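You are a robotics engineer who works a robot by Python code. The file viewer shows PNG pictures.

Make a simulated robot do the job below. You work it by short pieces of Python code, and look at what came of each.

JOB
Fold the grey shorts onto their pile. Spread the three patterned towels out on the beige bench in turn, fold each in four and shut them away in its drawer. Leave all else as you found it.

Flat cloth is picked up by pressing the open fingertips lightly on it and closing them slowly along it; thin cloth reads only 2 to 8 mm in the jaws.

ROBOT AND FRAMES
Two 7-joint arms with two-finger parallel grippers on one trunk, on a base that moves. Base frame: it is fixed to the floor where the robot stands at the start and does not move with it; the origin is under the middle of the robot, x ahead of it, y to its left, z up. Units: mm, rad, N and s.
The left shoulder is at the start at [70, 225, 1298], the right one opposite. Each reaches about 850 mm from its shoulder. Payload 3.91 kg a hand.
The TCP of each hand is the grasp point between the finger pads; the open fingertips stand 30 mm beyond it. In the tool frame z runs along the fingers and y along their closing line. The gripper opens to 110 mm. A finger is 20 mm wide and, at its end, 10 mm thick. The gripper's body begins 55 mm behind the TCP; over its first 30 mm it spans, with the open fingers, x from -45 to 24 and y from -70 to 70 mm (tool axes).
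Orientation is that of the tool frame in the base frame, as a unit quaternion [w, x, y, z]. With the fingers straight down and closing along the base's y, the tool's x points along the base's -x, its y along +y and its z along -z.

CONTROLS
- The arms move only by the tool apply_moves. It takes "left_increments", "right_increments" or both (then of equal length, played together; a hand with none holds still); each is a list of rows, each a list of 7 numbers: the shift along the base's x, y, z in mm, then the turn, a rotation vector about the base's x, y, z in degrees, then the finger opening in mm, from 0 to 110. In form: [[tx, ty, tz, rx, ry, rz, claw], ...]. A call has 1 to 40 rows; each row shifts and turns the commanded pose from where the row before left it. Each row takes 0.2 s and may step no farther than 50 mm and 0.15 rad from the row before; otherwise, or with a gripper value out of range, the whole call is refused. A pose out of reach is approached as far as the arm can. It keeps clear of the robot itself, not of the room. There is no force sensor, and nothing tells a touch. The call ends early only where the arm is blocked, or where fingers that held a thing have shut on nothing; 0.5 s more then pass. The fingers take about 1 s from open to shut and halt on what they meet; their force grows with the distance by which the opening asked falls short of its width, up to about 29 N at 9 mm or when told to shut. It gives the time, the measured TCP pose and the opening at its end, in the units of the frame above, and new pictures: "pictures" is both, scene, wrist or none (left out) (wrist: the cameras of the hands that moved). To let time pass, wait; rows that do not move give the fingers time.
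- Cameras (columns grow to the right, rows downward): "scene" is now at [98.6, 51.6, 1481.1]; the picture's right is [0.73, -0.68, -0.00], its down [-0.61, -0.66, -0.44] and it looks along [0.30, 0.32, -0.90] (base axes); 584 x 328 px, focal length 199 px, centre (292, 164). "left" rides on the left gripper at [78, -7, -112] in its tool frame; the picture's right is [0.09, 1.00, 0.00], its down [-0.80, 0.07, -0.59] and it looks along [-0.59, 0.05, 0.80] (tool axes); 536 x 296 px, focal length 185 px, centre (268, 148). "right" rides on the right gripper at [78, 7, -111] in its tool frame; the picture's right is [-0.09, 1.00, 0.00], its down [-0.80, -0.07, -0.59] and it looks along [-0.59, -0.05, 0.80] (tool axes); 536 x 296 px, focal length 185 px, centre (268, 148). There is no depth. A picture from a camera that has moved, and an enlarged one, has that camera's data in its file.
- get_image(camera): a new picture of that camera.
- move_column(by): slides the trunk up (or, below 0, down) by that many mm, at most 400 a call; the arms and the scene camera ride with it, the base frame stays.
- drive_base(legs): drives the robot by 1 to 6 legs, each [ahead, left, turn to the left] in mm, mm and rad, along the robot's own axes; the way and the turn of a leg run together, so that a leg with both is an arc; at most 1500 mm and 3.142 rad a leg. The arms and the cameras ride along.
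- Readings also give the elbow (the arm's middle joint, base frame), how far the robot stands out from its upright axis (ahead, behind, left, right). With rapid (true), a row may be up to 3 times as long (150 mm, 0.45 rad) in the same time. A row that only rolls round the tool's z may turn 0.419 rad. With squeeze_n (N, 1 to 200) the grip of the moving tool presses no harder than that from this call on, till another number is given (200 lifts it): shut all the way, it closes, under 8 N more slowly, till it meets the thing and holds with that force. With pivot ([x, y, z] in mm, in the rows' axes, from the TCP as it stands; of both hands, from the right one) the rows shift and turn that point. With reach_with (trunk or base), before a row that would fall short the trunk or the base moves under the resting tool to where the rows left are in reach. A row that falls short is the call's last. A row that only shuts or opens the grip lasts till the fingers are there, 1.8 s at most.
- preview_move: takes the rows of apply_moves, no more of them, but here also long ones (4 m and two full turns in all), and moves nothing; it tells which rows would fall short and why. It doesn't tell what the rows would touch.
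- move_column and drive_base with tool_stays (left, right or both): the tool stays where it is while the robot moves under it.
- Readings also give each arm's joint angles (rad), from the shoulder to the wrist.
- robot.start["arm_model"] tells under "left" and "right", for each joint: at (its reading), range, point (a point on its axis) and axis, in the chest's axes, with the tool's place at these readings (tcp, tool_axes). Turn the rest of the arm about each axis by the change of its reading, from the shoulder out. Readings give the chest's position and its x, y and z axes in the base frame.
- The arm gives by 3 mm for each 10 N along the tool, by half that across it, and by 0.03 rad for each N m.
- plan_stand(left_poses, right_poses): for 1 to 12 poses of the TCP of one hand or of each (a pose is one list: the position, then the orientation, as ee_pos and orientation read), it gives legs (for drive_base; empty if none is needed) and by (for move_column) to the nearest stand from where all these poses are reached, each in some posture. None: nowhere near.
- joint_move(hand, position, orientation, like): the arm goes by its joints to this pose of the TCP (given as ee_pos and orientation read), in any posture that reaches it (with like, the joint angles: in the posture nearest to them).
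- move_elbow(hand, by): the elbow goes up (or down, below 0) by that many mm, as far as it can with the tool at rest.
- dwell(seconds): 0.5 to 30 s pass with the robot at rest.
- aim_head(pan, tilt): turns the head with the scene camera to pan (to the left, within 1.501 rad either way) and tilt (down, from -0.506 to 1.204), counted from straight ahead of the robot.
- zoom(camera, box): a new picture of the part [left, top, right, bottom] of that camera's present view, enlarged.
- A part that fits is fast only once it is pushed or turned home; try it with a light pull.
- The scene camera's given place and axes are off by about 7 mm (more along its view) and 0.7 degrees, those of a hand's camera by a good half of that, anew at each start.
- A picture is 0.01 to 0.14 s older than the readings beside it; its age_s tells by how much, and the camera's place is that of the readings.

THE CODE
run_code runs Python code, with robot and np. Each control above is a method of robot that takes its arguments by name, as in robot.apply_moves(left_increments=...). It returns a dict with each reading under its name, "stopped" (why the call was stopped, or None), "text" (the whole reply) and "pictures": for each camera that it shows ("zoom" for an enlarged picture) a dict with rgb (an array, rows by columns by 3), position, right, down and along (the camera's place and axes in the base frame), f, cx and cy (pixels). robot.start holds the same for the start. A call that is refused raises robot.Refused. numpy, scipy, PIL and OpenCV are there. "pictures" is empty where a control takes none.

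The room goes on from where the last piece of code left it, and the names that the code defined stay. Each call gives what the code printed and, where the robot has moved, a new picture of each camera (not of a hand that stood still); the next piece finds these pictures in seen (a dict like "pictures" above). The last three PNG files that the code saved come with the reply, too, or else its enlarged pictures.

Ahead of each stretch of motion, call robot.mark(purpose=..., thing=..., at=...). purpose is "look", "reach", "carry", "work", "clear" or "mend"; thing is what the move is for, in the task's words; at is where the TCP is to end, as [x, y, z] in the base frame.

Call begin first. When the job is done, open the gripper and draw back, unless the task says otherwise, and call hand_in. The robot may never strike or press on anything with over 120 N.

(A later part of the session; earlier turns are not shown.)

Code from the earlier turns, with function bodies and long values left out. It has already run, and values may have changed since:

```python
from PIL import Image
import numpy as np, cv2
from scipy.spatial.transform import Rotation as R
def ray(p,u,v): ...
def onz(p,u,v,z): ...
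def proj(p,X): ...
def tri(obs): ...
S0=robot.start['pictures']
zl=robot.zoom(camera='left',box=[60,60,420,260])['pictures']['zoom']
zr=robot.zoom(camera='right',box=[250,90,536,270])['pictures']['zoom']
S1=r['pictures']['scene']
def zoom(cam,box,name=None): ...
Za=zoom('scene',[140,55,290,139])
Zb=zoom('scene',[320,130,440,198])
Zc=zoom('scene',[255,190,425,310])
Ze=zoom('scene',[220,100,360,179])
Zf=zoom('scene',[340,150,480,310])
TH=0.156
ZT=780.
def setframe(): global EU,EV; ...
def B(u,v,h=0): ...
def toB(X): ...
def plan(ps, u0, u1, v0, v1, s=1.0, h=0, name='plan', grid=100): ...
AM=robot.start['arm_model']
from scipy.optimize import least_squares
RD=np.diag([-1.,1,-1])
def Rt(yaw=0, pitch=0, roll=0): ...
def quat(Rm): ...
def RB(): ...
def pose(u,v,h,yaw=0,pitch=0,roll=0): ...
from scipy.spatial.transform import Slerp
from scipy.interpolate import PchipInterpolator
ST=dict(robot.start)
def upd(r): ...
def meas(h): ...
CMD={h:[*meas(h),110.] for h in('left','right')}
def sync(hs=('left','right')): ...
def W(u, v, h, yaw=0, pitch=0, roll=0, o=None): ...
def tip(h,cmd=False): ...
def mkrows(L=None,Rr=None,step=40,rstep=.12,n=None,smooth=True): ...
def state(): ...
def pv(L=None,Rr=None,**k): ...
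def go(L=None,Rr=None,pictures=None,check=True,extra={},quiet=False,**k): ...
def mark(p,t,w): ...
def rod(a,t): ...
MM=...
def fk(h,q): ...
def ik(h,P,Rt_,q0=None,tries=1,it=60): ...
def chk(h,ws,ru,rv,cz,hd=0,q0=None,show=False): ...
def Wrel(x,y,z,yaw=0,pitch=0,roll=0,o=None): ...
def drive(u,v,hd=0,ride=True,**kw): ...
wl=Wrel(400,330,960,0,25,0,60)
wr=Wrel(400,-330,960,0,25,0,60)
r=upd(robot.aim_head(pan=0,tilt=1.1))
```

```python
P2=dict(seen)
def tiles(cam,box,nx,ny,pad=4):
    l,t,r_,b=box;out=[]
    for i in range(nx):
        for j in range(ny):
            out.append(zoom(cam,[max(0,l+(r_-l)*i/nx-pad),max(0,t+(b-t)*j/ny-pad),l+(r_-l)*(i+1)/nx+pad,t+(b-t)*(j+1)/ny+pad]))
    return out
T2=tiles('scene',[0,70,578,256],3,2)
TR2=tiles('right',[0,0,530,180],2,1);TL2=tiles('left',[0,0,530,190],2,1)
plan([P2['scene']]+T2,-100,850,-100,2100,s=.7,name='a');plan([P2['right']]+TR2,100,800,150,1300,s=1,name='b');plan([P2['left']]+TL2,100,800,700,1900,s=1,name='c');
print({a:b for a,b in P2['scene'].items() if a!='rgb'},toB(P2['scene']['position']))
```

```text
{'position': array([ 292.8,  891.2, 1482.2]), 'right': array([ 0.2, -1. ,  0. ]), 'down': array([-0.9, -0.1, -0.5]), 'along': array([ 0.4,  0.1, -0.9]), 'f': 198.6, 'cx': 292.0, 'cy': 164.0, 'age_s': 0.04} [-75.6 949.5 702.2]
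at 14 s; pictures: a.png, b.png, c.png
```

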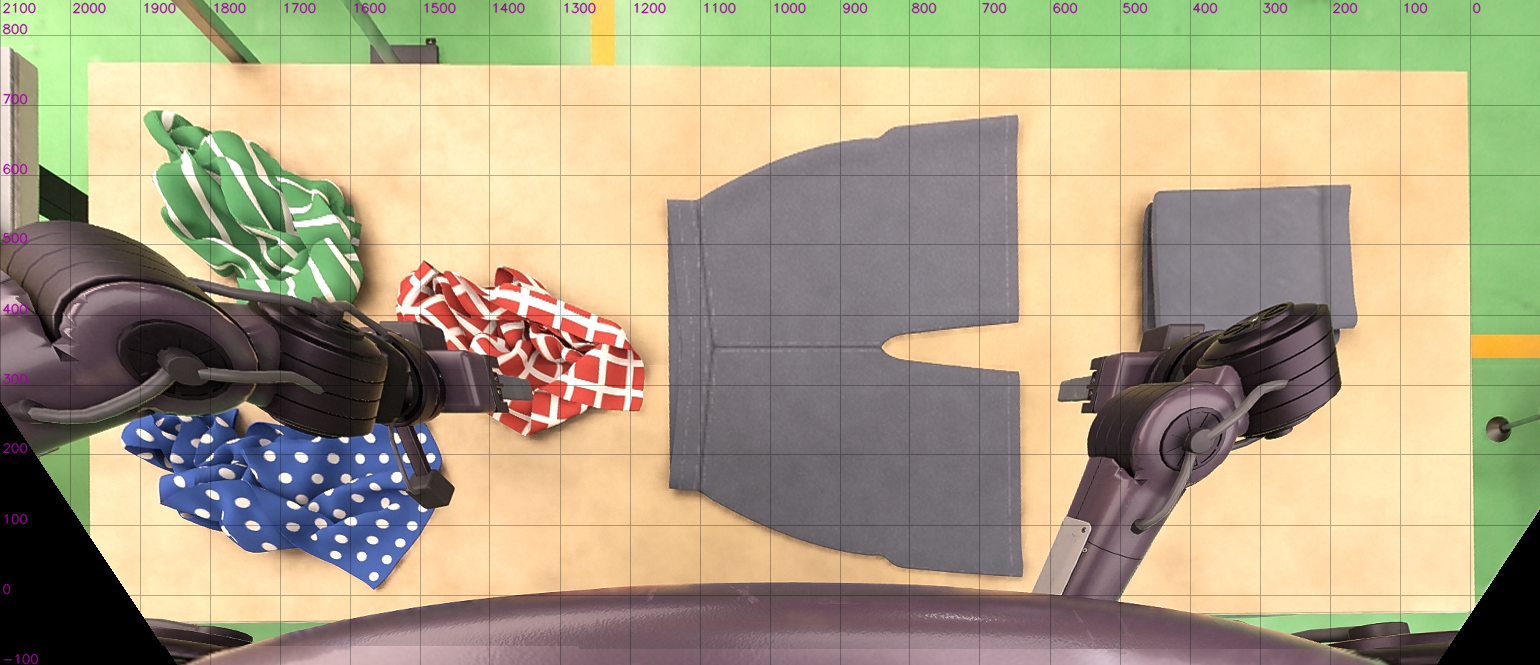

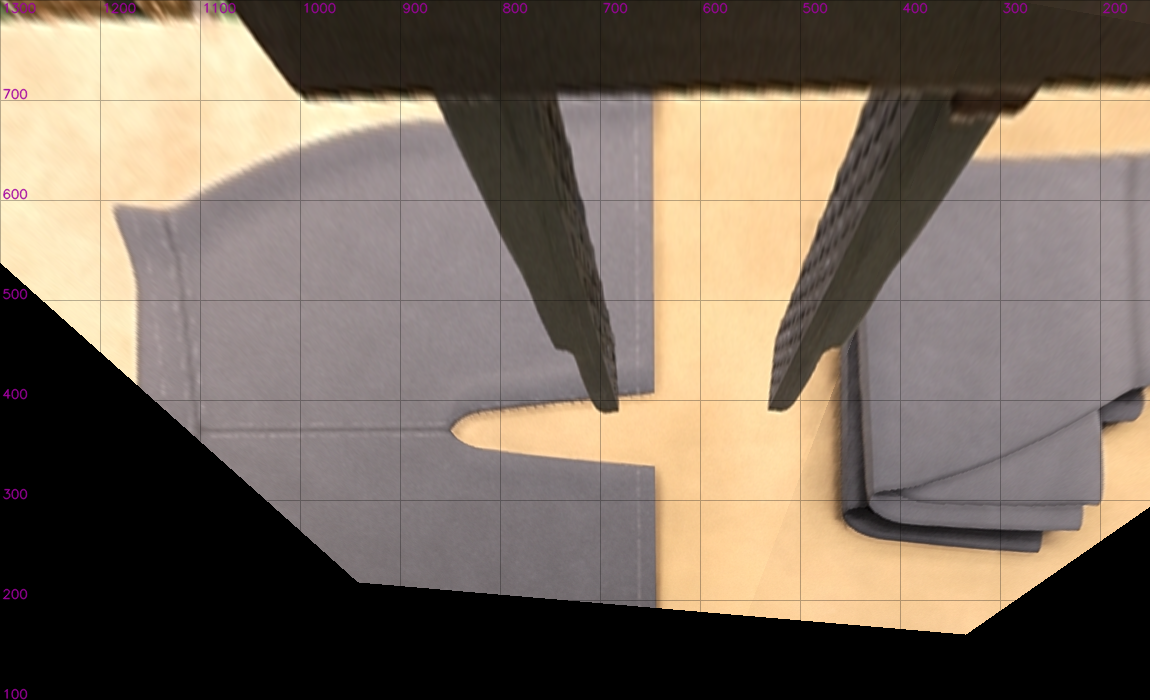

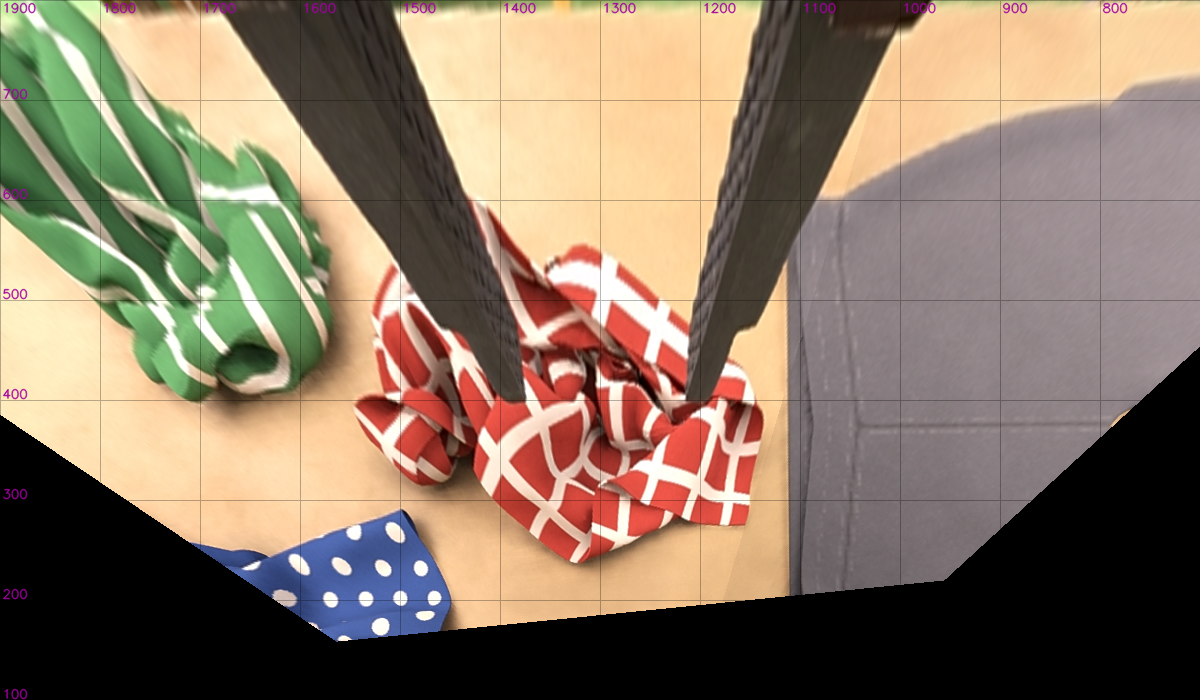

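```python
def ob(p,u,v,h=0): return (p,*proj(p,B(u,v,h)))
sc,rc,lc=P2['scene'],P2['right'],P2['left']
for nm,obs in {'seam':[ob(sc,355,1083),ob(rc,367,1100),ob(lc,373,1040)],'seamLR':[ob(rc,367,1100),ob(lc,373,1040)],
 'waist far corner':[ob(sc,565,1147),ob(rc,596,1187),ob(lc,601,1095)],
 'crotch':[ob(sc,356,842),ob(rc,370,850)],'hem in far':[ob(sc,390,645),ob(rc,407,646)],'hem in near':[ob(sc,319,645),ob(rc,334,645)],
 'red corner':[ob(sc,263,1187),ob(lc,276,1153)],'red2':[ob(sc,227,1347),ob(lc,236,1320)]}.items():
    X,e=tri(obs);print(nm,toB(X),np.round(e,1))
print(toB(rc['position']),toB(lc['position']))
for h,w in(('left',[0,0]),('right',[0,0])):
    p,Rm=meas(h)
    for sy in(-1,1):
        for sx in(-1,1):
            X=p+Rm@np.array([10*sx,sy*30,30]);print(h,sx,sy,proj(P2[h],X),proj(sc,X))
a=zoom('scene',[160,140,220,174],'a');b=zoom('scene',[370,140,430,174],'b');c=zoom('right',[200,95,340,172],'c')
for h in ('left','right'):
    p,Rm=meas(h)
    for sy in(-1,1):
        for sx in(-1,1):
            X=p+Rm@np.array([10*sx,sy*30,30]);print(h,sx,sy,proj(a if h=='left' else b,X),proj(c,X))
```

```text
seam [ 343.4 1069.5   22.2] [9.5 6.6 6.5]
seamLR [ 345.1 1061.3   21.5] [1.7 1.7]
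waist far corner [ 533.9 1125.9   32.2] [11.6  6.   7.6]
crotch [354.6 841.6   8.9] [3.8 3.8]
hem in far [384.9 647.2  13. ] [4. 4.]
hem in near [317.  646.4  11.4] [4.6 4.6]
red corner [ 243.2 1173.    41.7] [0.3 0.3]
red2 [ 196.5 1308.    66.7] [1.7 1.7]
[ 85.7 625.3 248.2] [  82.2 1272.3  248.2]
left -1 -1 [233.2 131.5] [195.4 158.1]
left 1 -1 [232.6 110.7] [195.3 164.6]
left -1 1 [300.  136.4] [176.1 158.2]
left 1 1 [304.6 116.4] [176.  164.7]
right -1 -1 [237.3 136.6] [406.4 157. ]
right 1 -1 [232.9 116.7] [406.6 163.4]
right -1 1 [303.9 131.5] [387.3 157.2]
right 1 1 [304.6 110.8] [387.4 163.6]
left -1 -1 [343.8 175. ] [3626.3  -82.9]
left 1 -1 [343.2 236.9] [3945.8 -205.1]
left -1 1 [157.7 176. ] [4037.2 -111.4]
left 1 1 [156.9 237.8] [4406.6 -239.8]
right -1 -1 [353.5 164.4] [142.9 159.8]
right 1 -1 [355.4 225.9] [125.8  83.6]
right -1 1 [168.9 166.3] [397.9 140.3]
right 1 1 [170.6 227.8] [400.3  61.1]
at 14 s; pictures: a.png, b.png, c.png
```

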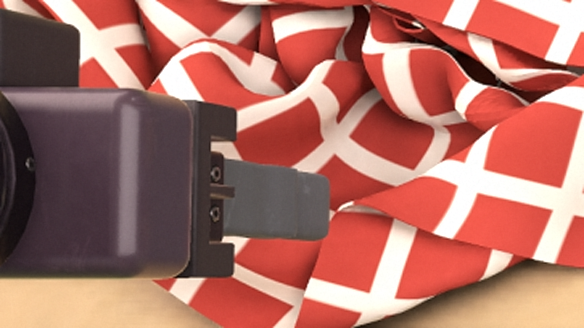

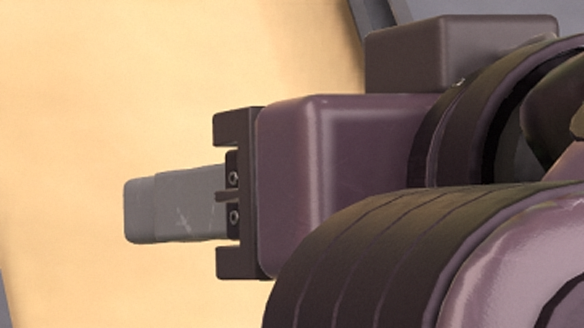

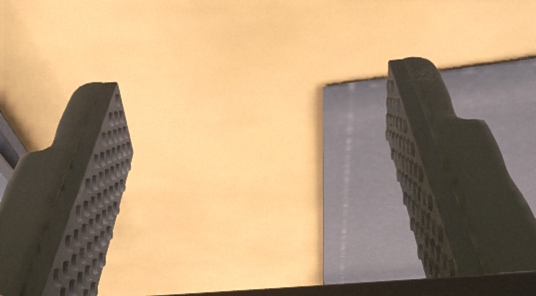

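```python
def crops(items,name='a',half=14,S=280):
    ims=[];out=[]
    for p,u,v in items:
        if isinstance(p,str):
            W_,H_=(584,328) if p=='scene' else (536,296)
            w=W_/6.;hh=H_/6.
            l=min(max(u-w/2,0),W_-w);t=min(max(v-hh/2,0),H_-hh)
            base=robot.get_image(camera=p)['pictures'][p];X=base['position']+ray(base,u,v)[1]*500
            q=zoom(p,[l,t,l+w,t+hh]);c=proj(q,X);k=q['f']/base['f']
        else: q=p;c=np.array([u,v]);k=1
        sc_=S/(2*half*k)
        M=np.array([[sc_,0,S/2-sc_*(c[0]-.5)-.5],[0,sc_,S/2-sc_*(c[1]-.5)-.5]])
        im=cv2.warpAffine(np.ascontiguousarray(q['rgb']),M,(S,S),flags=cv2.INTER_CUBIC)
        cv2.drawMarker(im,(S//2,S//2),(0,255,255),cv2.MARKER_CROSS,10,1);cv2.putText(im,str(len(ims)),(4,16),0,.5,(255,0,255),2)
        ims.append(im)
    n=5
    while len(ims)%n: ims.append(np.zeros_like(ims[0]))
    Image.fromarray(np.vstack([np.hstack(ims[i:i+n]) for i in range(0,len(ims),n)])).save(name+'.png')
IT=[('scene',87,80),('scene',478,82),('scene',580,247),('scene',318,147),('scene',363,141),
('scene',367,155),('scene',259,148),('scene',249,109),('scene',354,91),('scene',108,235),
('right',390,98),('right',285,117),('right',285,92),('left',187,60),('left',4,90),
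('left',394,87),('scene',155,173),('scene',230,168),('left',303,47),('scene',187,176)]
crops(IT,'a')
crops([(Za,53,187),(Za,372,87),(Zf,398,42),(Zf,297,309),(Ze,294,156),(Ze,417,201),(Ze,383,226),(Ze,188,98),(Ze,246,39),(Ze,522,116)],'b')
```

```text
at 14 s; pictures: a.png, b.png
```

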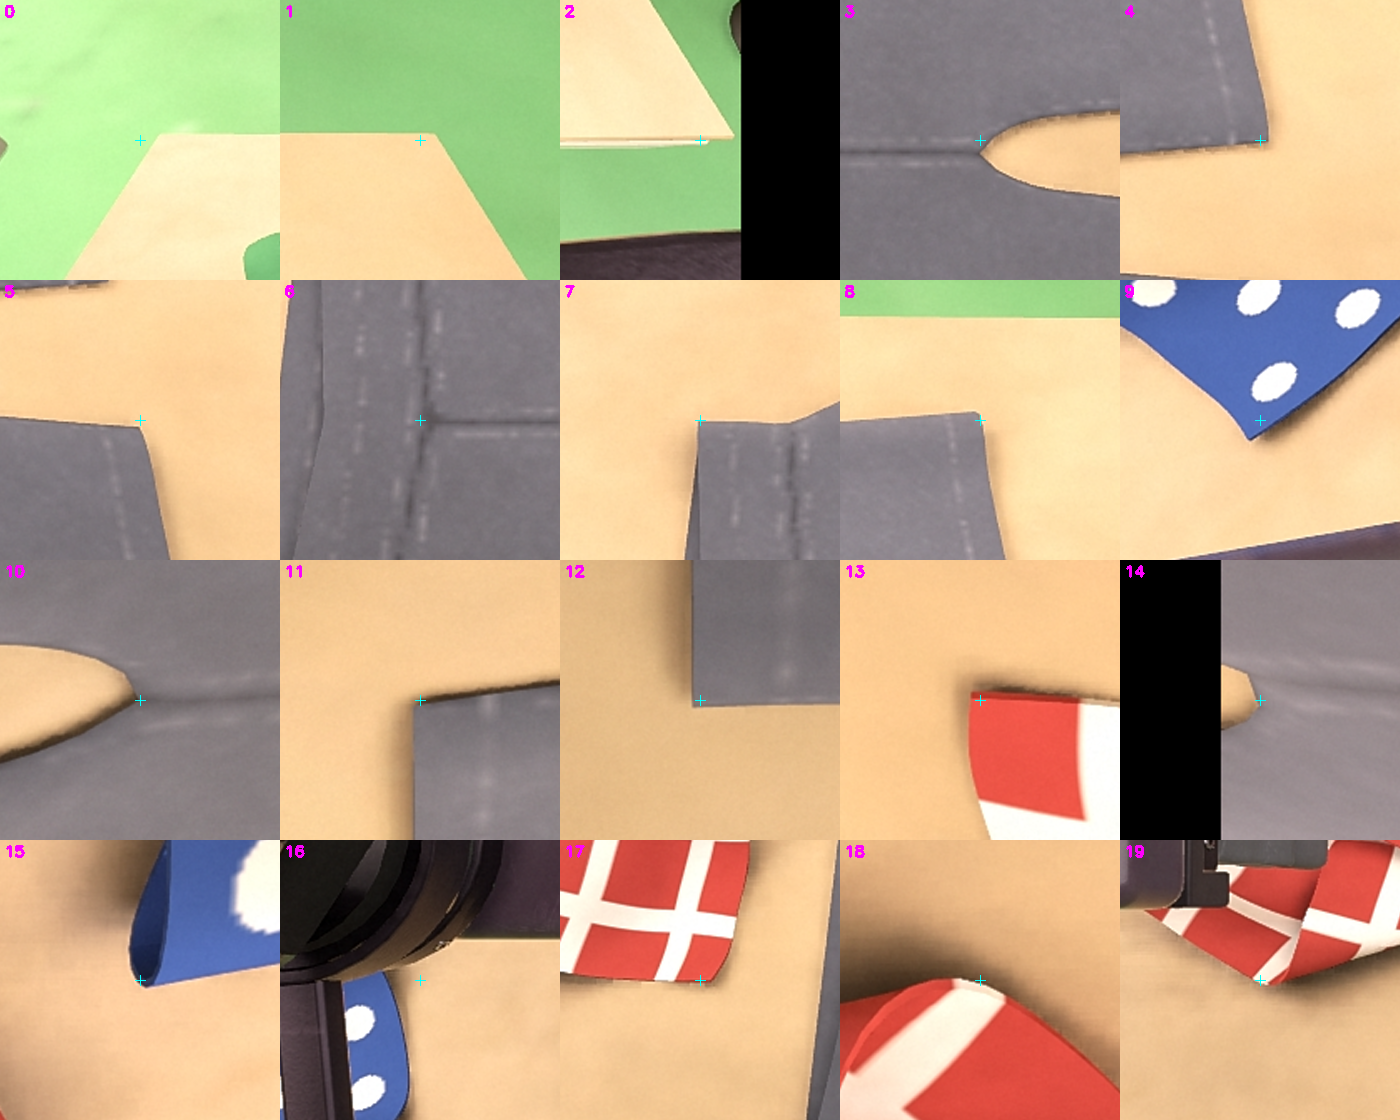

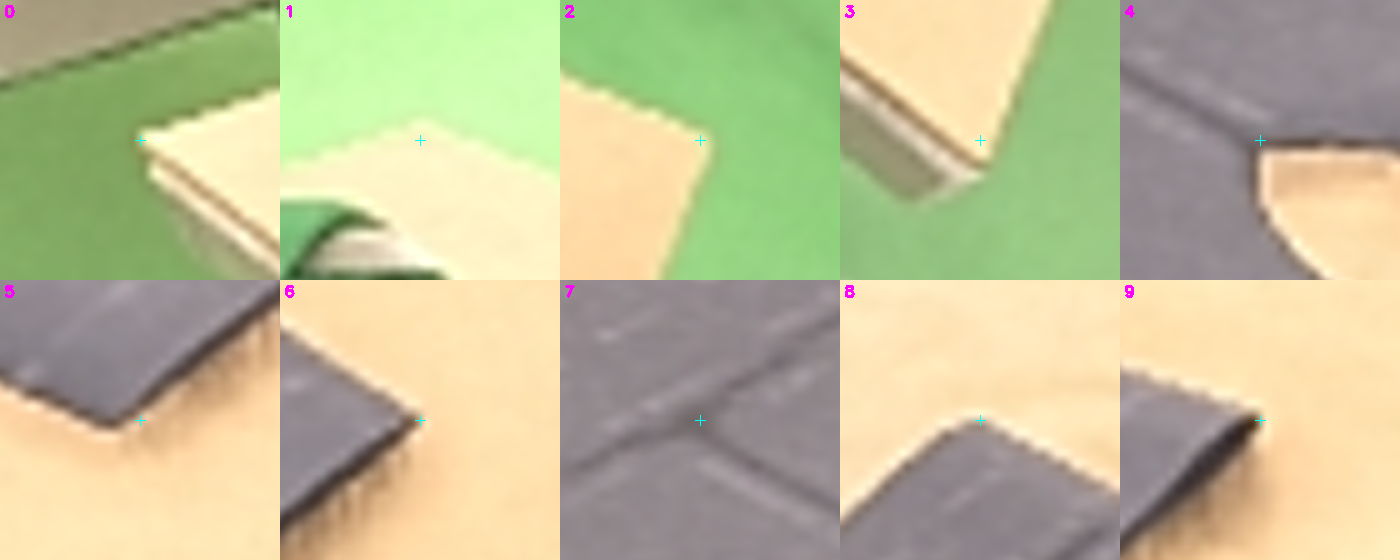

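```python
CAL={c:np.zeros(6) for c in('scene','left','right')}
def fix(p,cam,c=None,odo=None):
    c=CAL[cam] if c is None else c
    A=np.array([p['right'],p['down'],p['along']]).T
    U,_,Vt=np.linalg.svd(A);A=U@Vt
    A2=A@R.from_rotvec(c[3:]).as_matrix();pos=p['position']+A@c[:3]
    if odo is not None:
        Rz=R.from_euler('z',odo[2]).as_matrix();A2=Rz@A2;pos=Rz@pos+[odo[0],odo[1],0]
    q=dict(p);q.update(position=pos,right=A2[:,0],down=A2[:,1],along=A2[:,2]);return q
OBS=[] # (name,cam,pic,u,v,stand,sigma in base px)
def add(n,cam,p,u,v,st,s=.4): OBS.append((n,cam,p,u,v,st,s))
for n,u,v in(('FL',89.1,79.3),('FR',479.5,79.3),('NR',583.4,246.6),('crotch',318,148.3),('hif',363.8,141.1),('hin',367,155.7),('seam',259.3,148.3),('wf',248.8,109.1),('hof',353.9,90.2),('red',231,168.4)): add(n,'scene',sc,u,v,1)
for n,u,v in(('crotch',389.5,97.9),('hif',284.3,117.3),('hin',284.3,92.6)): add(n,'right',rc,u,v,1)
add('seam','right',*ob(rc,367,1100),1,1);add('wf','right',*ob(rc,596,1187),1,.7);add('seam','left',*ob(lc,373,1040),1,1);add('wf','left',*ob(lc,601,1095),1,1.5)
add('red','left',lc,186.2,59.2,1,.7);add('crotch','left',lc,3.7,90.2,1,.7)
for n,p,u,v in(('NL',Za,52.8,186.5),('FL',Za,372.2,84.9),('FR',Zf,399.2,42.5),('NR',Zf,297.7,311.3),('crotch',Ze,293.7,156.5),('hif',Ze,414.5,201.8),('hin',Ze,382.7,225.8),('seam',Ze,186.7,98.3),('wf',Ze,245.5,38.8),('hof',Ze,521.5,115)): add(n,'scene',p,u,v,0)
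for n,o in{'l1':[(206,149),(382,157),(233,139)],'l2':[(311,140),(538,133),(174,95)],'l3':[(213,127),(351,125),(231,154)]}.items():
    for (cam,p),(u,v) in zip((('left',zl),('right',zr),('scene',Zc)),o): add(n,cam,p,u,v,0,1)
KN=[]
def known(cam,p,X,u,v,s): KN.append((cam,p,X,u,v,s))
pL,RL=meas('left');pR,RR=meas('right')
known('scene',a,pL+RL@[-9,-37,29],328,177,.5);known('scene',a,pL+RL@[9,-37,29],328,237,.5)
known('scene',b,pR+RR@[-9,37,29],124,182,.5);known('scene',b,pR+RR@[9,37,29],124,241,.5)
known('right',c,pR+RR@[10,-30,30],118,83,1.5);known('right',c,pR+RR@[10,30,30],389,60,1.5)
known('left',S0['left'],np.array(robot.start['left_ee_pos'])+RD@[10,-55,30],606/3,338/3,2);known('left',S0['left'],np.array(robot.start['left_ee_pos'])+RD@[10,55,30],1004/3,368/3,2)
def ba(zt=None):
    names=sorted({o[0] for o in OBS}-{'FL','FR','NL','NR'})
    X0=[tri([(o[2],o[3],o[4]) for o in OBS if o[0]==n])[0] for n in names]
    x0=np.r_[np.zeros(21),[515,-35,.156,1950,760,795],np.ravel(X0)]
    def f(x):
        cs={'scene':x[0:6],'left':x[6:12],'right':x[12:18]};od=x[18:21];ox,oy,th,L,D,z=x[21:27]
        eu=np.array([np.cos(th),np.sin(th),0]);ev=np.array([-np.sin(th),np.cos(th),0]);o0=np.array([ox,oy,z])
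        P=dict(zip(names,x[27:].reshape(-1,3)));P.update(NR=o0,NL=o0+L*ev,FR=o0+D*eu,FL=o0+D*eu+L*ev)
        res=[]
        for n,cam,p,u,v,st,s in OBS: res+=list((proj(fix(p,cam,cs[cam],od if st==0 else None),P[n])-[u,v])/(s*p['f']/190))
        for cam,p,X,u,v,s in KN: res+=list((proj(fix(p,cam,cs[cam]),X)-[u,v])/(s*p['f']/190))
        res+=list(cs['scene']/[5,5,9,.008,.008,.008])+list(cs['left']/[2.5,2.5,4,.005,.005,.005])+list(cs['right']/[2.5,2.5,4,.005,.005,.005])+list(od/[12,12,.01])
        if zt: res.append((z-zt)/.7)
        return np.array(res)
    s=least_squares(f,x0,x_scale='jac',loss='soft_l1');x=s.x
    sd=np.sqrt(np.diag(np.linalg.pinv(s.jac.T@s.jac)))
    print('cost',s.cost,len(s.fun),'max',np.abs(s.fun).max())
    for i,cn in enumerate(('scene','left','right')): CAL[cn]=x[6*i:6*i+6];print(cn,x[6*i:6*i+3],np.degrees(x[6*i+3:6*i+6]).round(2).tolist())
    print('odo',x[18:21].round(4).tolist(),'table',x[21:27].round(4).tolist(),'sd z',sd[26])
    return x,dict(zip(names,x[27:].reshape(-1,3)))
x,PT=ba()
O=np.array([x[21],x[22],0]);TH=x[23];ZT=x[26];setframe()
for n in PT: print(n,toB(PT[n]))
state()
```

```text
cost 16.60630804659377 113 max 2.665542957482803
scene [ 4.5 -1.5  5.1] [0.09, 0.42, -0.4]
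left [-0.2 -2.9 -0.1] [-0.03, 0.03, 0.45]
right [ 1.3  0.5 -3.6] [-0.16, 0.19, -0.09]
odo [0.6523, 0.8086, -0.002] table [499.7103, -37.3198, 0.1673, 1911.8471, 763.7302, 798.6067] sd z 4.609574579294277
crotch [371.6 831.    1.5]
hif [403.4 641.7   2.5]
hin [333.6 641.8   5. ]
hof [683.6 641.3   9.7]
l1 [  6.7 342.6 -97.3]
l2 [  8.  462.3 -99.5]
l3 [   3.2  340.7 -136.1]
red [ 281.4 1165.1    4.1]
seam [ 368.7 1061.3    4. ]
wf [ 563.1 1120.8   12.9]
left tip [ 242.1 1277.3  135.3] cmd [ 242.2 1278.7  134.9] open 60.0 q [-0.34, 1.68, -0.11, 2.27, -0.77, -0.46, 2.12] elb [ -64.6 1471.6  523.4]
right tip [238.7 617.4 134.8] cmd [239.1 618.8 135.1] open 59.8 q [-0.2, -0.13, 0.24, 2.27, 0.72, -1.63, -1.0] elb [-143.2  759.8  204.4]
robot [-169.9  947.3] -0.008 chest z 1298.5 t 14.2 stopped None
at 14 s; pictures: none, as the robot has not moved
```

```python
def pic(cam): return fix(robot.get_image(camera=cam)['pictures'][cam],cam)
def zm(cam,box,name=None): return fix(zoom(cam,box,name),cam)
def view(u0,u1,v0,v1,s=1.0,h=2,name='a',cam='scene',grid=50,tile=150):
    p=pic(cam);W_,H_=p['rgb'].shape[1],p['rgb'].shape[0]
    c=np.array([proj(p,B(u,v,h)) for u in np.linspace(u0,u1,5) for v in np.linspace(v0,v1,5) if (B(u,v,h)-p['position'])@p['along']>20])
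    l,t=np.maximum(c.min(0)-2,0);r_,b_=np.minimum(c.max(0)+2,[W_,H_]);ps=[p]
    nx=int(np.ceil((r_-l)/tile));ny=int(np.ceil((b_-t)/(tile*.56)))
    for i in range(nx):
        for j in range(ny):
            bx=[max(0,l+(r_-l)*i/nx-2),max(0,t+(b_-t)*j/ny-2),min(W_,l+(r_-l)*(i+1)/nx+2),min(H_,t+(b_-t)*(j+1)/ny+2)]
            ps.append(zm(cam,[float(a) for a in bx]))
    global VP,RAW;VP=ps
    RAW=plan(ps,u0,u1,v0,v1,s,h,name,grid);return ps
view(-30,780,100,1250,s=1.2,h=3);
plan([fix(p,'scene') for p in (S1,Zf,Zb)],150,650,100,600,s=1.5,h=30,name='b',grid=50);
plan([fix(p,'right') for p in [rc]+TR2],150,650,100,600,s=1.5,h=30,name='c',grid=50);
```

```text
at 14 s; pictures: a.png, b.png, c.png
```

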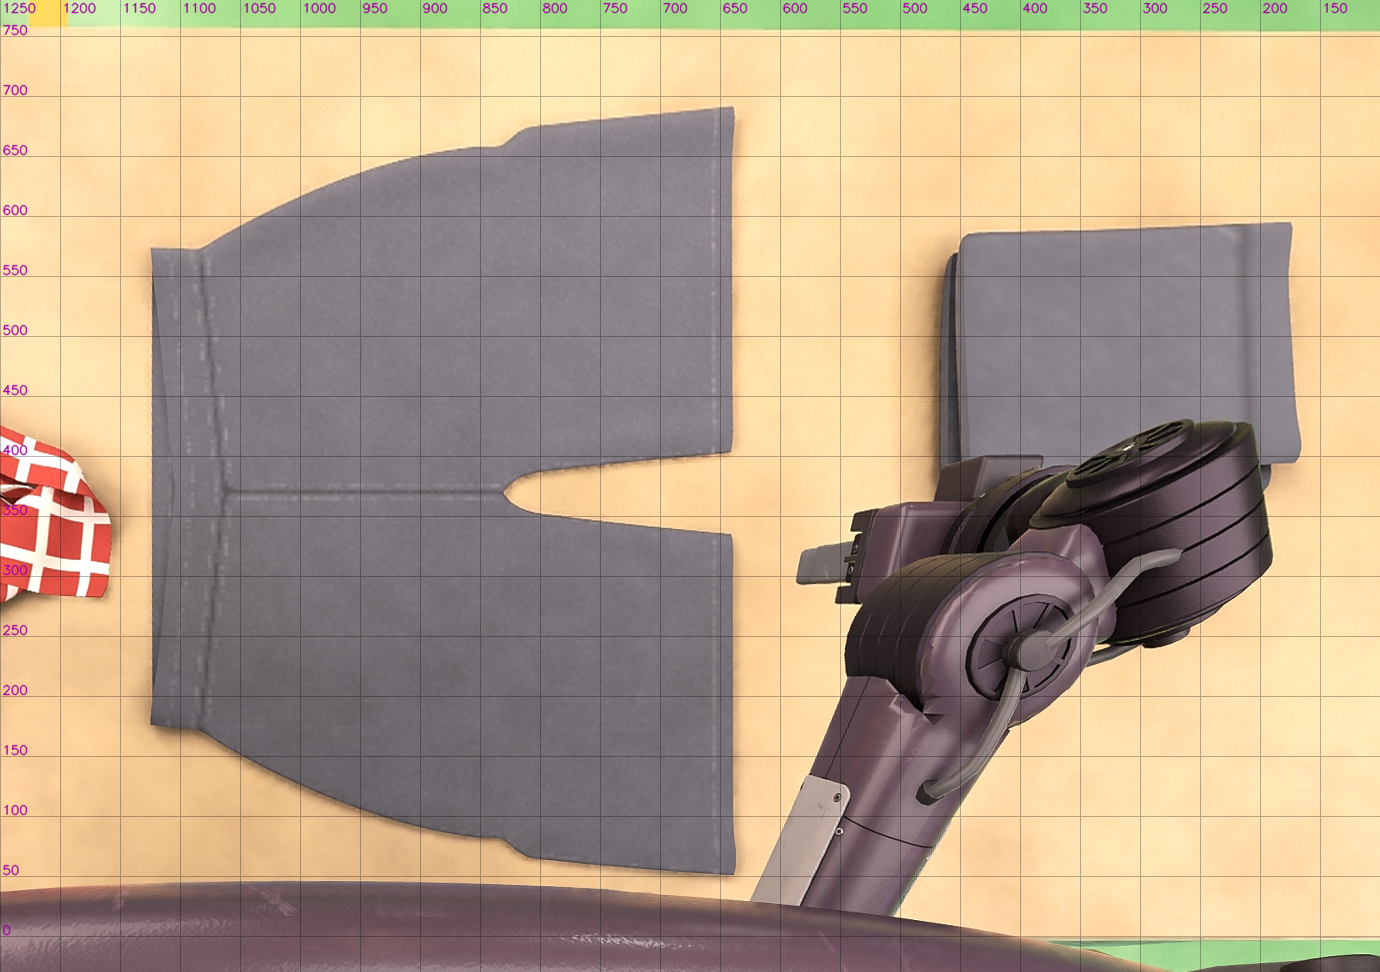

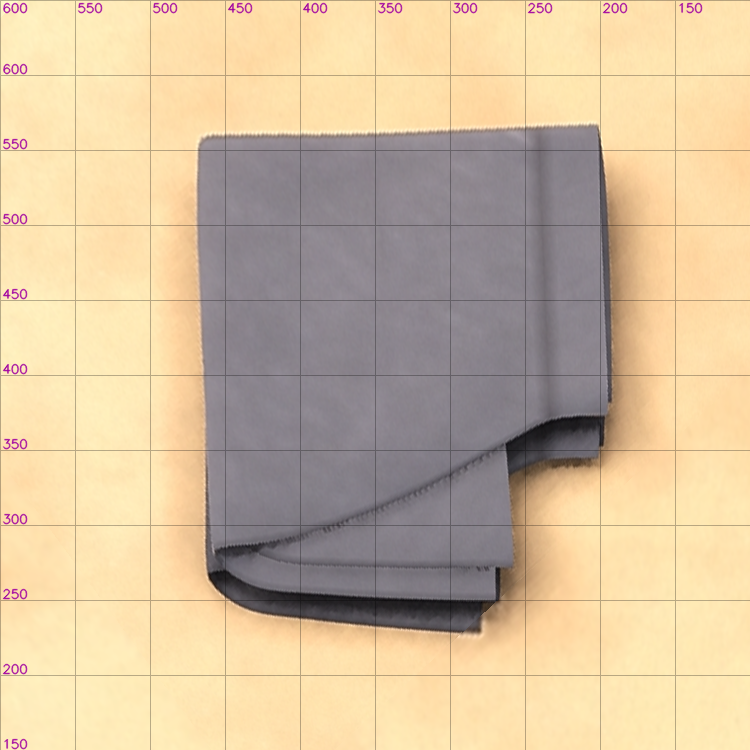

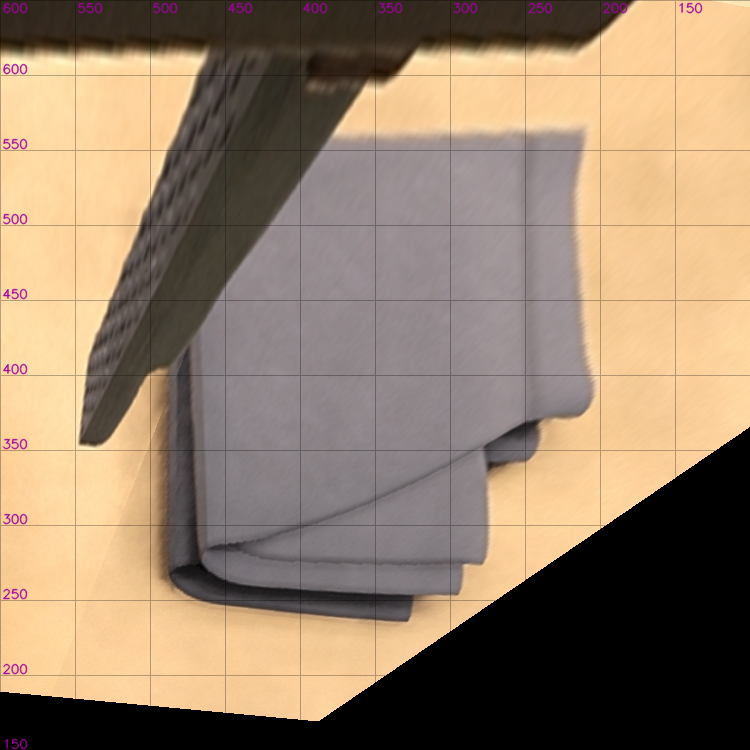

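```python
gl=W(553,1086,0,0,15);gr=W(668,680,0,0,25)
for ru in(-40,-60,-80): print(ru,chk('left',[gl],ru,890,1298),chk('right',[gr],ru,890,1298))
mark('reach','grey shorts',gr)
drive(-40,890)
wl=W(548,1086,30,0,15,0,60);wr=W(660,680,30,0,25,0,60)
pv([W(470,1150,120,0,20),wl],[W(540,630,120,0,25),wr])
```

```text
-40 (0.0, 0.54) (0.0, 0.64)
-60 (0.0, 0.57) (0.0, 0.51)
-80 (0.0, 0.61) (0.0, 0.29)
left tip [ 374.6 1222.7  135.1] cmd [ 374.6 1222.7  135.1] open 60.0 q [-0.34, 1.68, -0.11, 2.28, -0.77, -0.46, 2.12] elb [  66.8 1414.9  523.4]
right tip [376.3 562.7 134.7] cmd [376.3 562.7 134.7] open 59.8 q [-0.2, -0.13, 0.24, 2.27, 0.72, -1.63, -1.0] elb [ -6.7 703.3 204.4]
robot [-32.8 894.5] -0.008 chest z 1298.5 t 16.2 stopped None
9 rows: every row is in reach
at 16 s; pictures: scene, right, left
```

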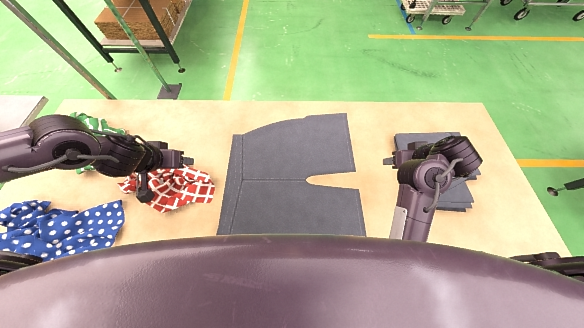

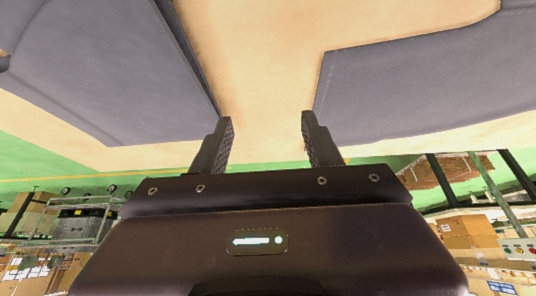

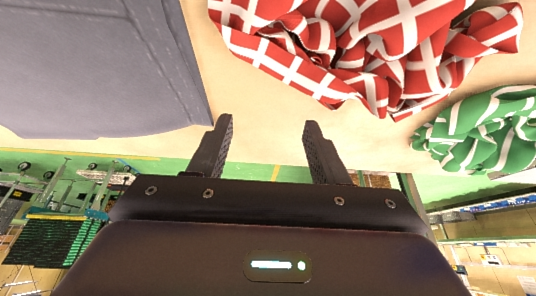

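```python
P3={k:v for k,v in seen.items()}
wl=W(550,1086,28,0,15,0,60);wr=W(664,680,28,0,22,0,60)
go([W(470,1150,120,0,20),wl],[W(540,630,120,0,25),wr])
view(480,760,950,1250,s=2.5,cam='left',name='a',h=5,tile=250);view(560,800,560,860,s=2.5,cam='right',name='b',h=5,tile=250);
```

```text
left tip [ 551.3 1086.2   27. ] cmd [ 550. 1086.   28.] open 60.0 q [0.85, 0.58, -1.03, 1.27, -1.17, -0.69, 1.89] elb [ 239.5 1266.1  336.4]
right tip [664.9 679.5  27. ] cmd [664. 680.  28.] open 59.8 q [0.65, -0.19, 0.18, 0.91, 0.49, -1.08, -0.58] elb [228.1 718.4 275.4]
robot [-32.8 894.5] -0.008 chest z 1298.3 t 19.5 stopped None
at 19 s; pictures: scene, right, left, a.png, b.png
```

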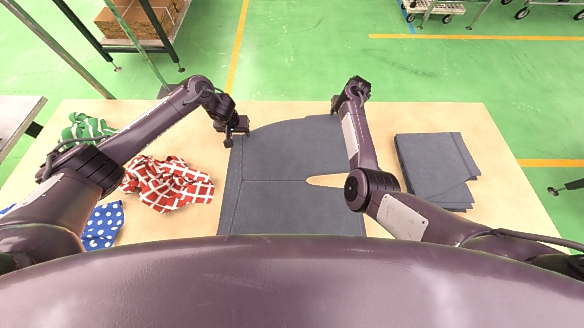

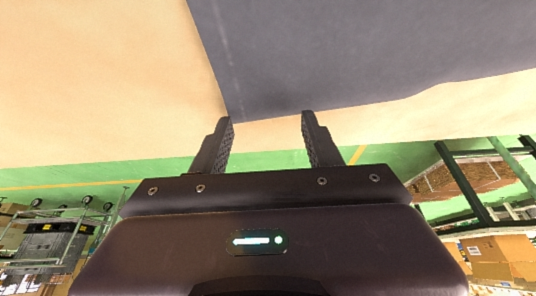

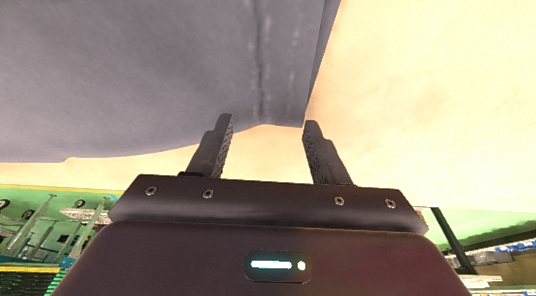

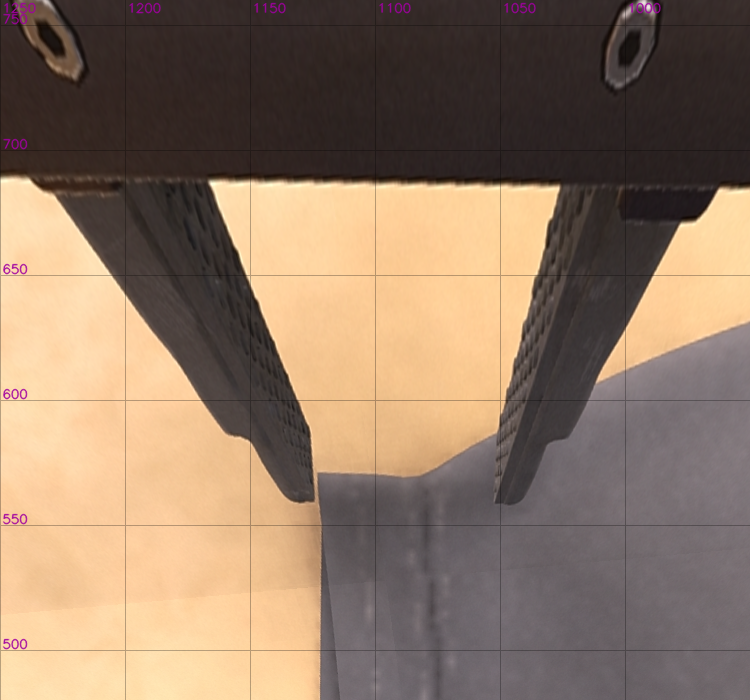

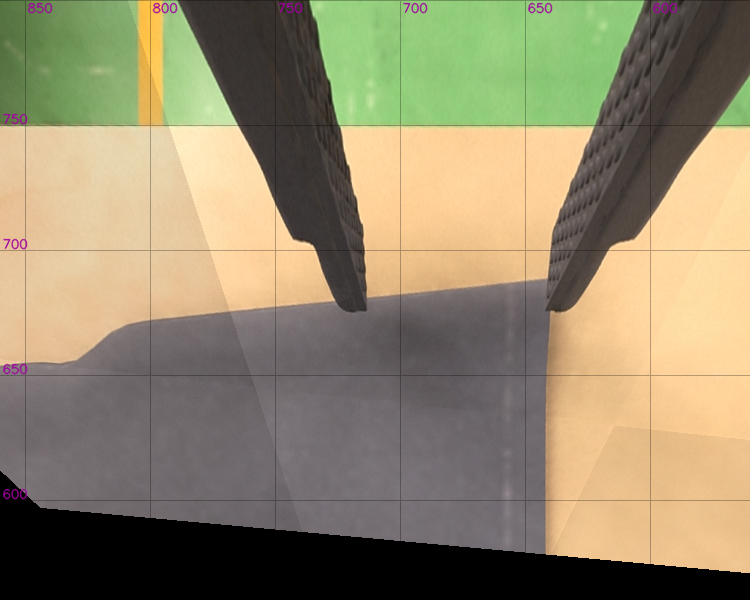

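```python
go([W(552,1080,10,0,15),W(552,1080,2,0,15)],[W(666,684,10,0,22),W(666,684,3,0,22)],step=[15,5])
zm('left',[200,80,340,158],'a');zm('right',[200,80,340,158],'b');
```

```text
left tip [ 553.2 1080.6    6.2] cmd [ 552. 1080.    2.] open 60.0 q [0.84, 0.54, -1.05, 1.21, -1.09, -0.69, 1.83] elb [ 240.9 1256.7  330.4]
right tip [666.7 683.5   7.5] cmd [666. 684.   3.] open 59.8 q [0.67, -0.19, 0.21, 0.81, 0.45, -1.0, -0.54] elb [233.2 718.5 280.4]
robot [-32.8 894.5] -0.008 chest z 1298.8 t 20.4 stopped None
at 20 s; pictures: scene, right, left, a.png, b.png
```

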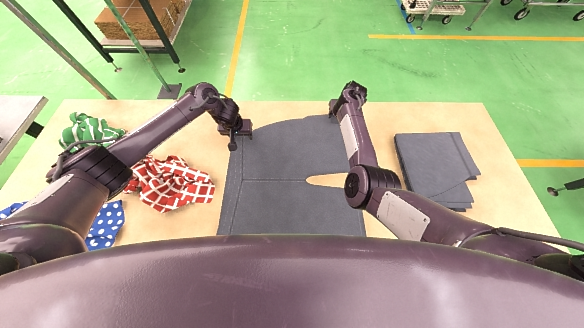

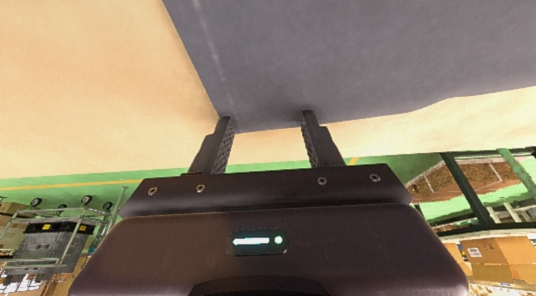

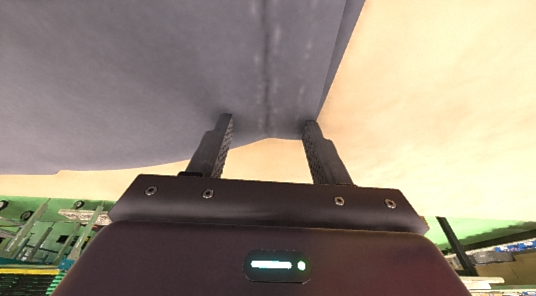

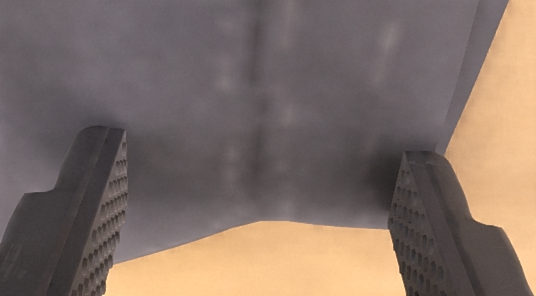

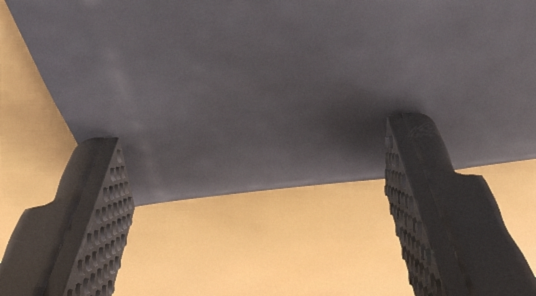

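```python
def closing(hs,dz=0,n=7,**k):
    w={h:[(CMD[h][0]+[0,0,dz],None,CMD[h][2]-(CMD[h][2]-14)/(n)),(None,None,14),(None,None,0)] for h in hs}
    return go(w.get('left'),w.get('right'),n=[1,n-1,1],check=False,smooth=False,**k)
closing(['left','right'],dz=2)
zm('left',[200,80,340,158],'a');zm('right',[200,80,340,158],'b');
```

```text
left tip [ 553.4 1077.6    6.7] cmd [ 552. 1080.    4.] open 10.5 q [0.84, 0.55, -1.05, 1.22, -1.09, -0.69, 1.84] elb [ 239.9 1256.9  329.4]
right tip [666.3 685.5   7.9] cmd [666. 684.   5.] open 7.1 q [0.67, -0.19, 0.22, 0.82, 0.44, -1.01, -0.54] elb [232.2 718.7 279.4]
robot [-32.8 894.5] -0.008 chest z 1298.4 t 28.5 stopped None
at 29 s; pictures: scene, right, left, a.png, b.png
```

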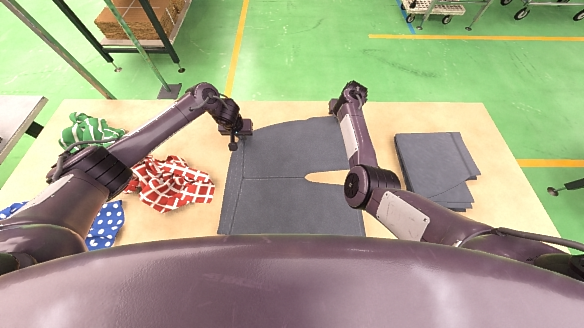

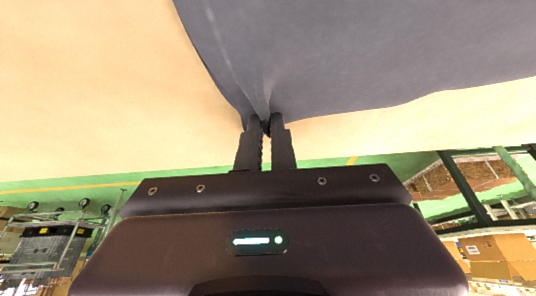

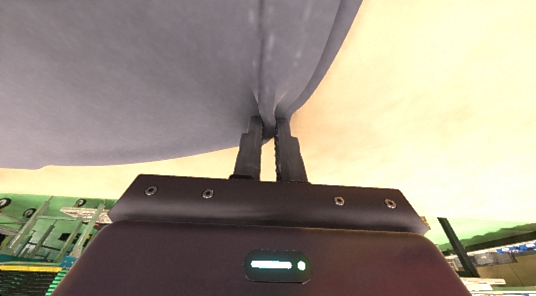

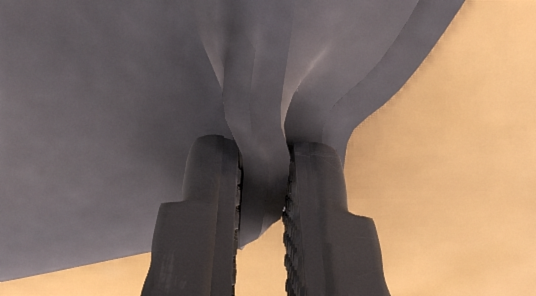

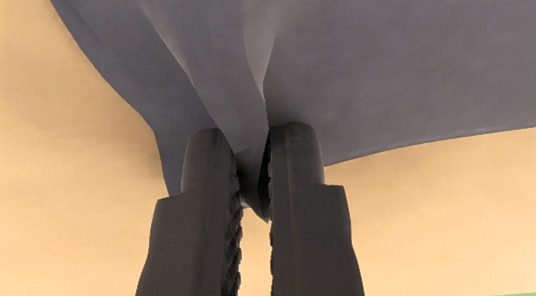

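```python
mark('work','grey shorts',W(82,690,14,0,25))
print(chk('left',[W(285,1072,115,0,30),W(196,1072,14,0,30)],-225,894,1298),chk('right',[W(310,692,190,0,35),W(170,692,140,0,30),W(82,692,14,0,25)],-225,894,1298))
go([W(540,1076,45,0,18),W(475,1072,115,0,30)],[W(640,688,75,0,26),W(500,692,190,0,35)],step=30)
```

```text
(0.0, 0.48) (0.0, 0.09)
left tip [ 476.7 1072.6  113.6] cmd [ 475. 1072.  115.] open 10.2 q [0.71, 0.87, -0.97, 1.96, -1.18, -0.9, 2.19] elb [ 179.9 1334.   350.4]
right tip [500.9 692.1 189.4] cmd [500. 692. 190.] open 4.8 q [0.09, 0.15, -0.32, 2.08, 0.86, -1.53, -0.51] elb [ 81.1 628.6 205.4]
robot [-32.8 894.5] -0.008 chest z 1298.4 t 31.1 stopped None
at 31 s; pictures: scene, right, left
```

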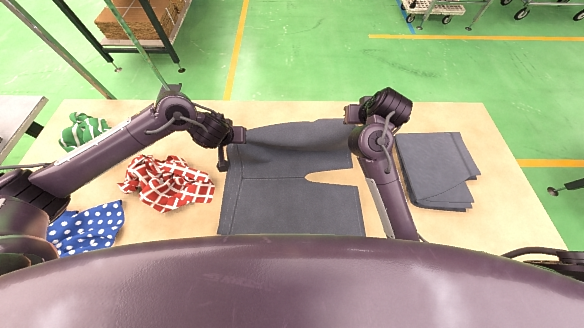

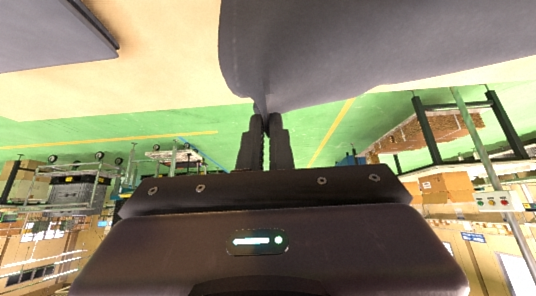

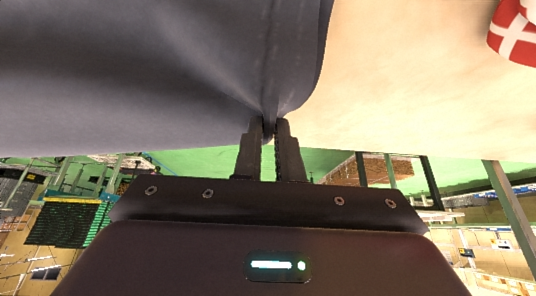

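```python
drive(-225,894)
go([W(245,1072,85,0,30),W(210,1073,40,0,28)],[W(185,692,140,0,30),W(105,690,50,0,25)],step=30)
view(-30,500,560,1200,s=1.5,h=3);
```

```text
left tip [ 281.  1075.9  114.6] cmd [ 281.  1075.9  114.6] open 10.2 q [0.71, 0.86, -0.97, 1.96, -1.18, -0.9, 2.2] elb [ -16.7 1334.7  350.4]
right tip [309.1 695.7 189.5] cmd [309.1 695.7 189.5] open 4.8 q [0.09, 0.15, -0.32, 2.08, 0.86, -1.53, -0.51] elb [-109.4  629.3  205.4]
robot [-228.7  893.1] 0.008 chest z 1298.4 t 33.9 stopped None
left tip [ 209.  1071.8   39.6] cmd [ 210. 1073.   40.] open 10.2 q [0.53, 0.97, -1.14, 2.03, -0.75, -0.98, 1.97] elb [ -60.  1354.2  345.4]
right tip [104.6 691.6  50.1] cmd [105. 690.  50.] open 3.6 q [-0.75, -0.06, -0.16, 2.33, 0.4, -1.11, -0.34] elb [-345.4  685.4  267.4]
robot [-228.7  893.1] 0.008 chest z 1298.6 t 37.5 stopped None
at 38 s; pictures: scene, right, left, a.png
```

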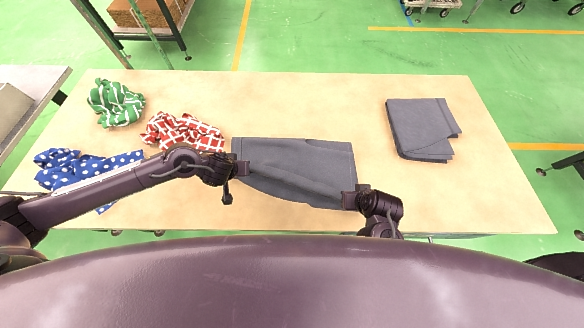

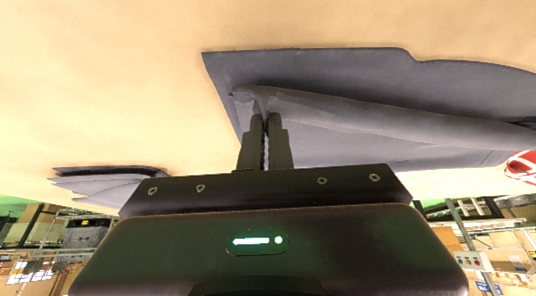

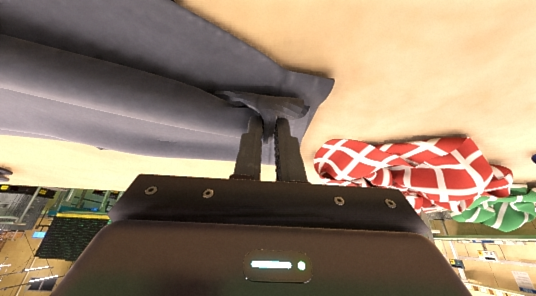

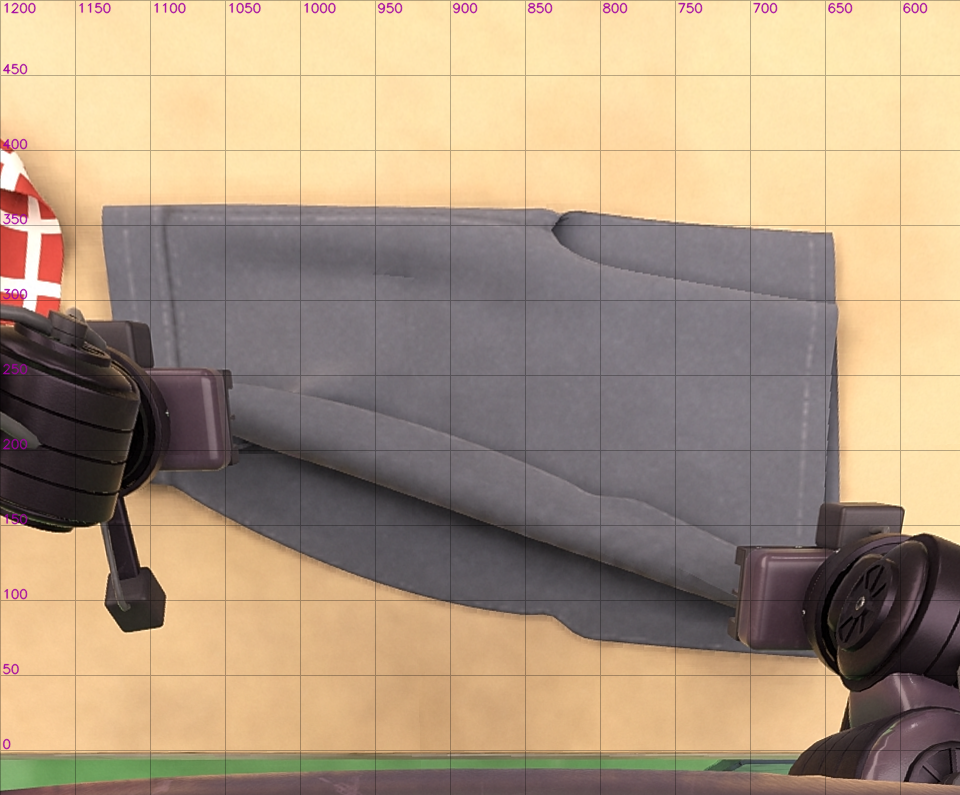

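```python
zm('right',[190,40,400,160],'a');zm('left',[170,50,380,170],'b');zm('scene',[215,130,385,225],'c');
```

```text
at 38 s; pictures: a.png, b.png, c.png
```

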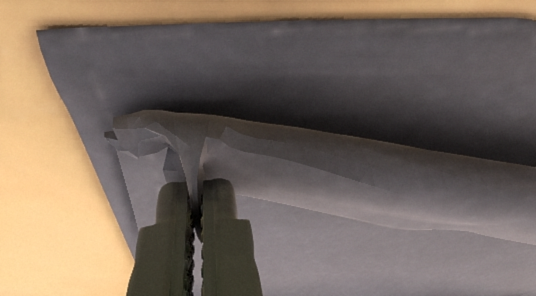

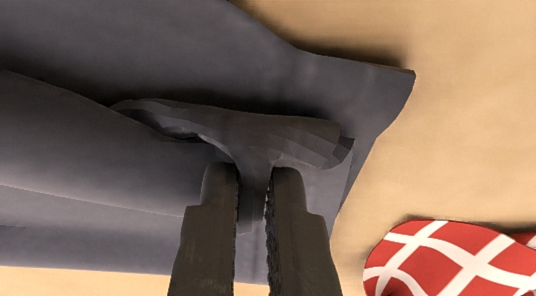

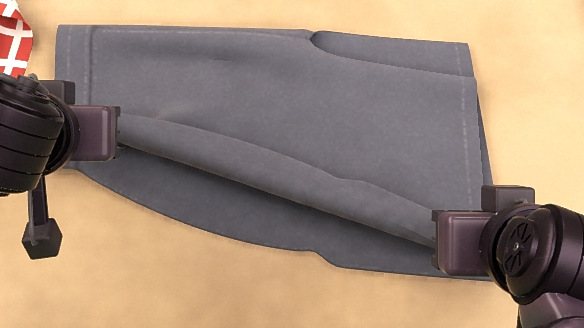

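```python
for pr in (55,45):
    pv([W(203,1074,34,0,55),W(160,1074,30,0,52)],[W(105,690,40,0,pr),W(55,690,32,0,pr)])
```

```text
7 rows: every row is in reach
6 rows: every row is in reach
at 38 s; pictures: scene
```

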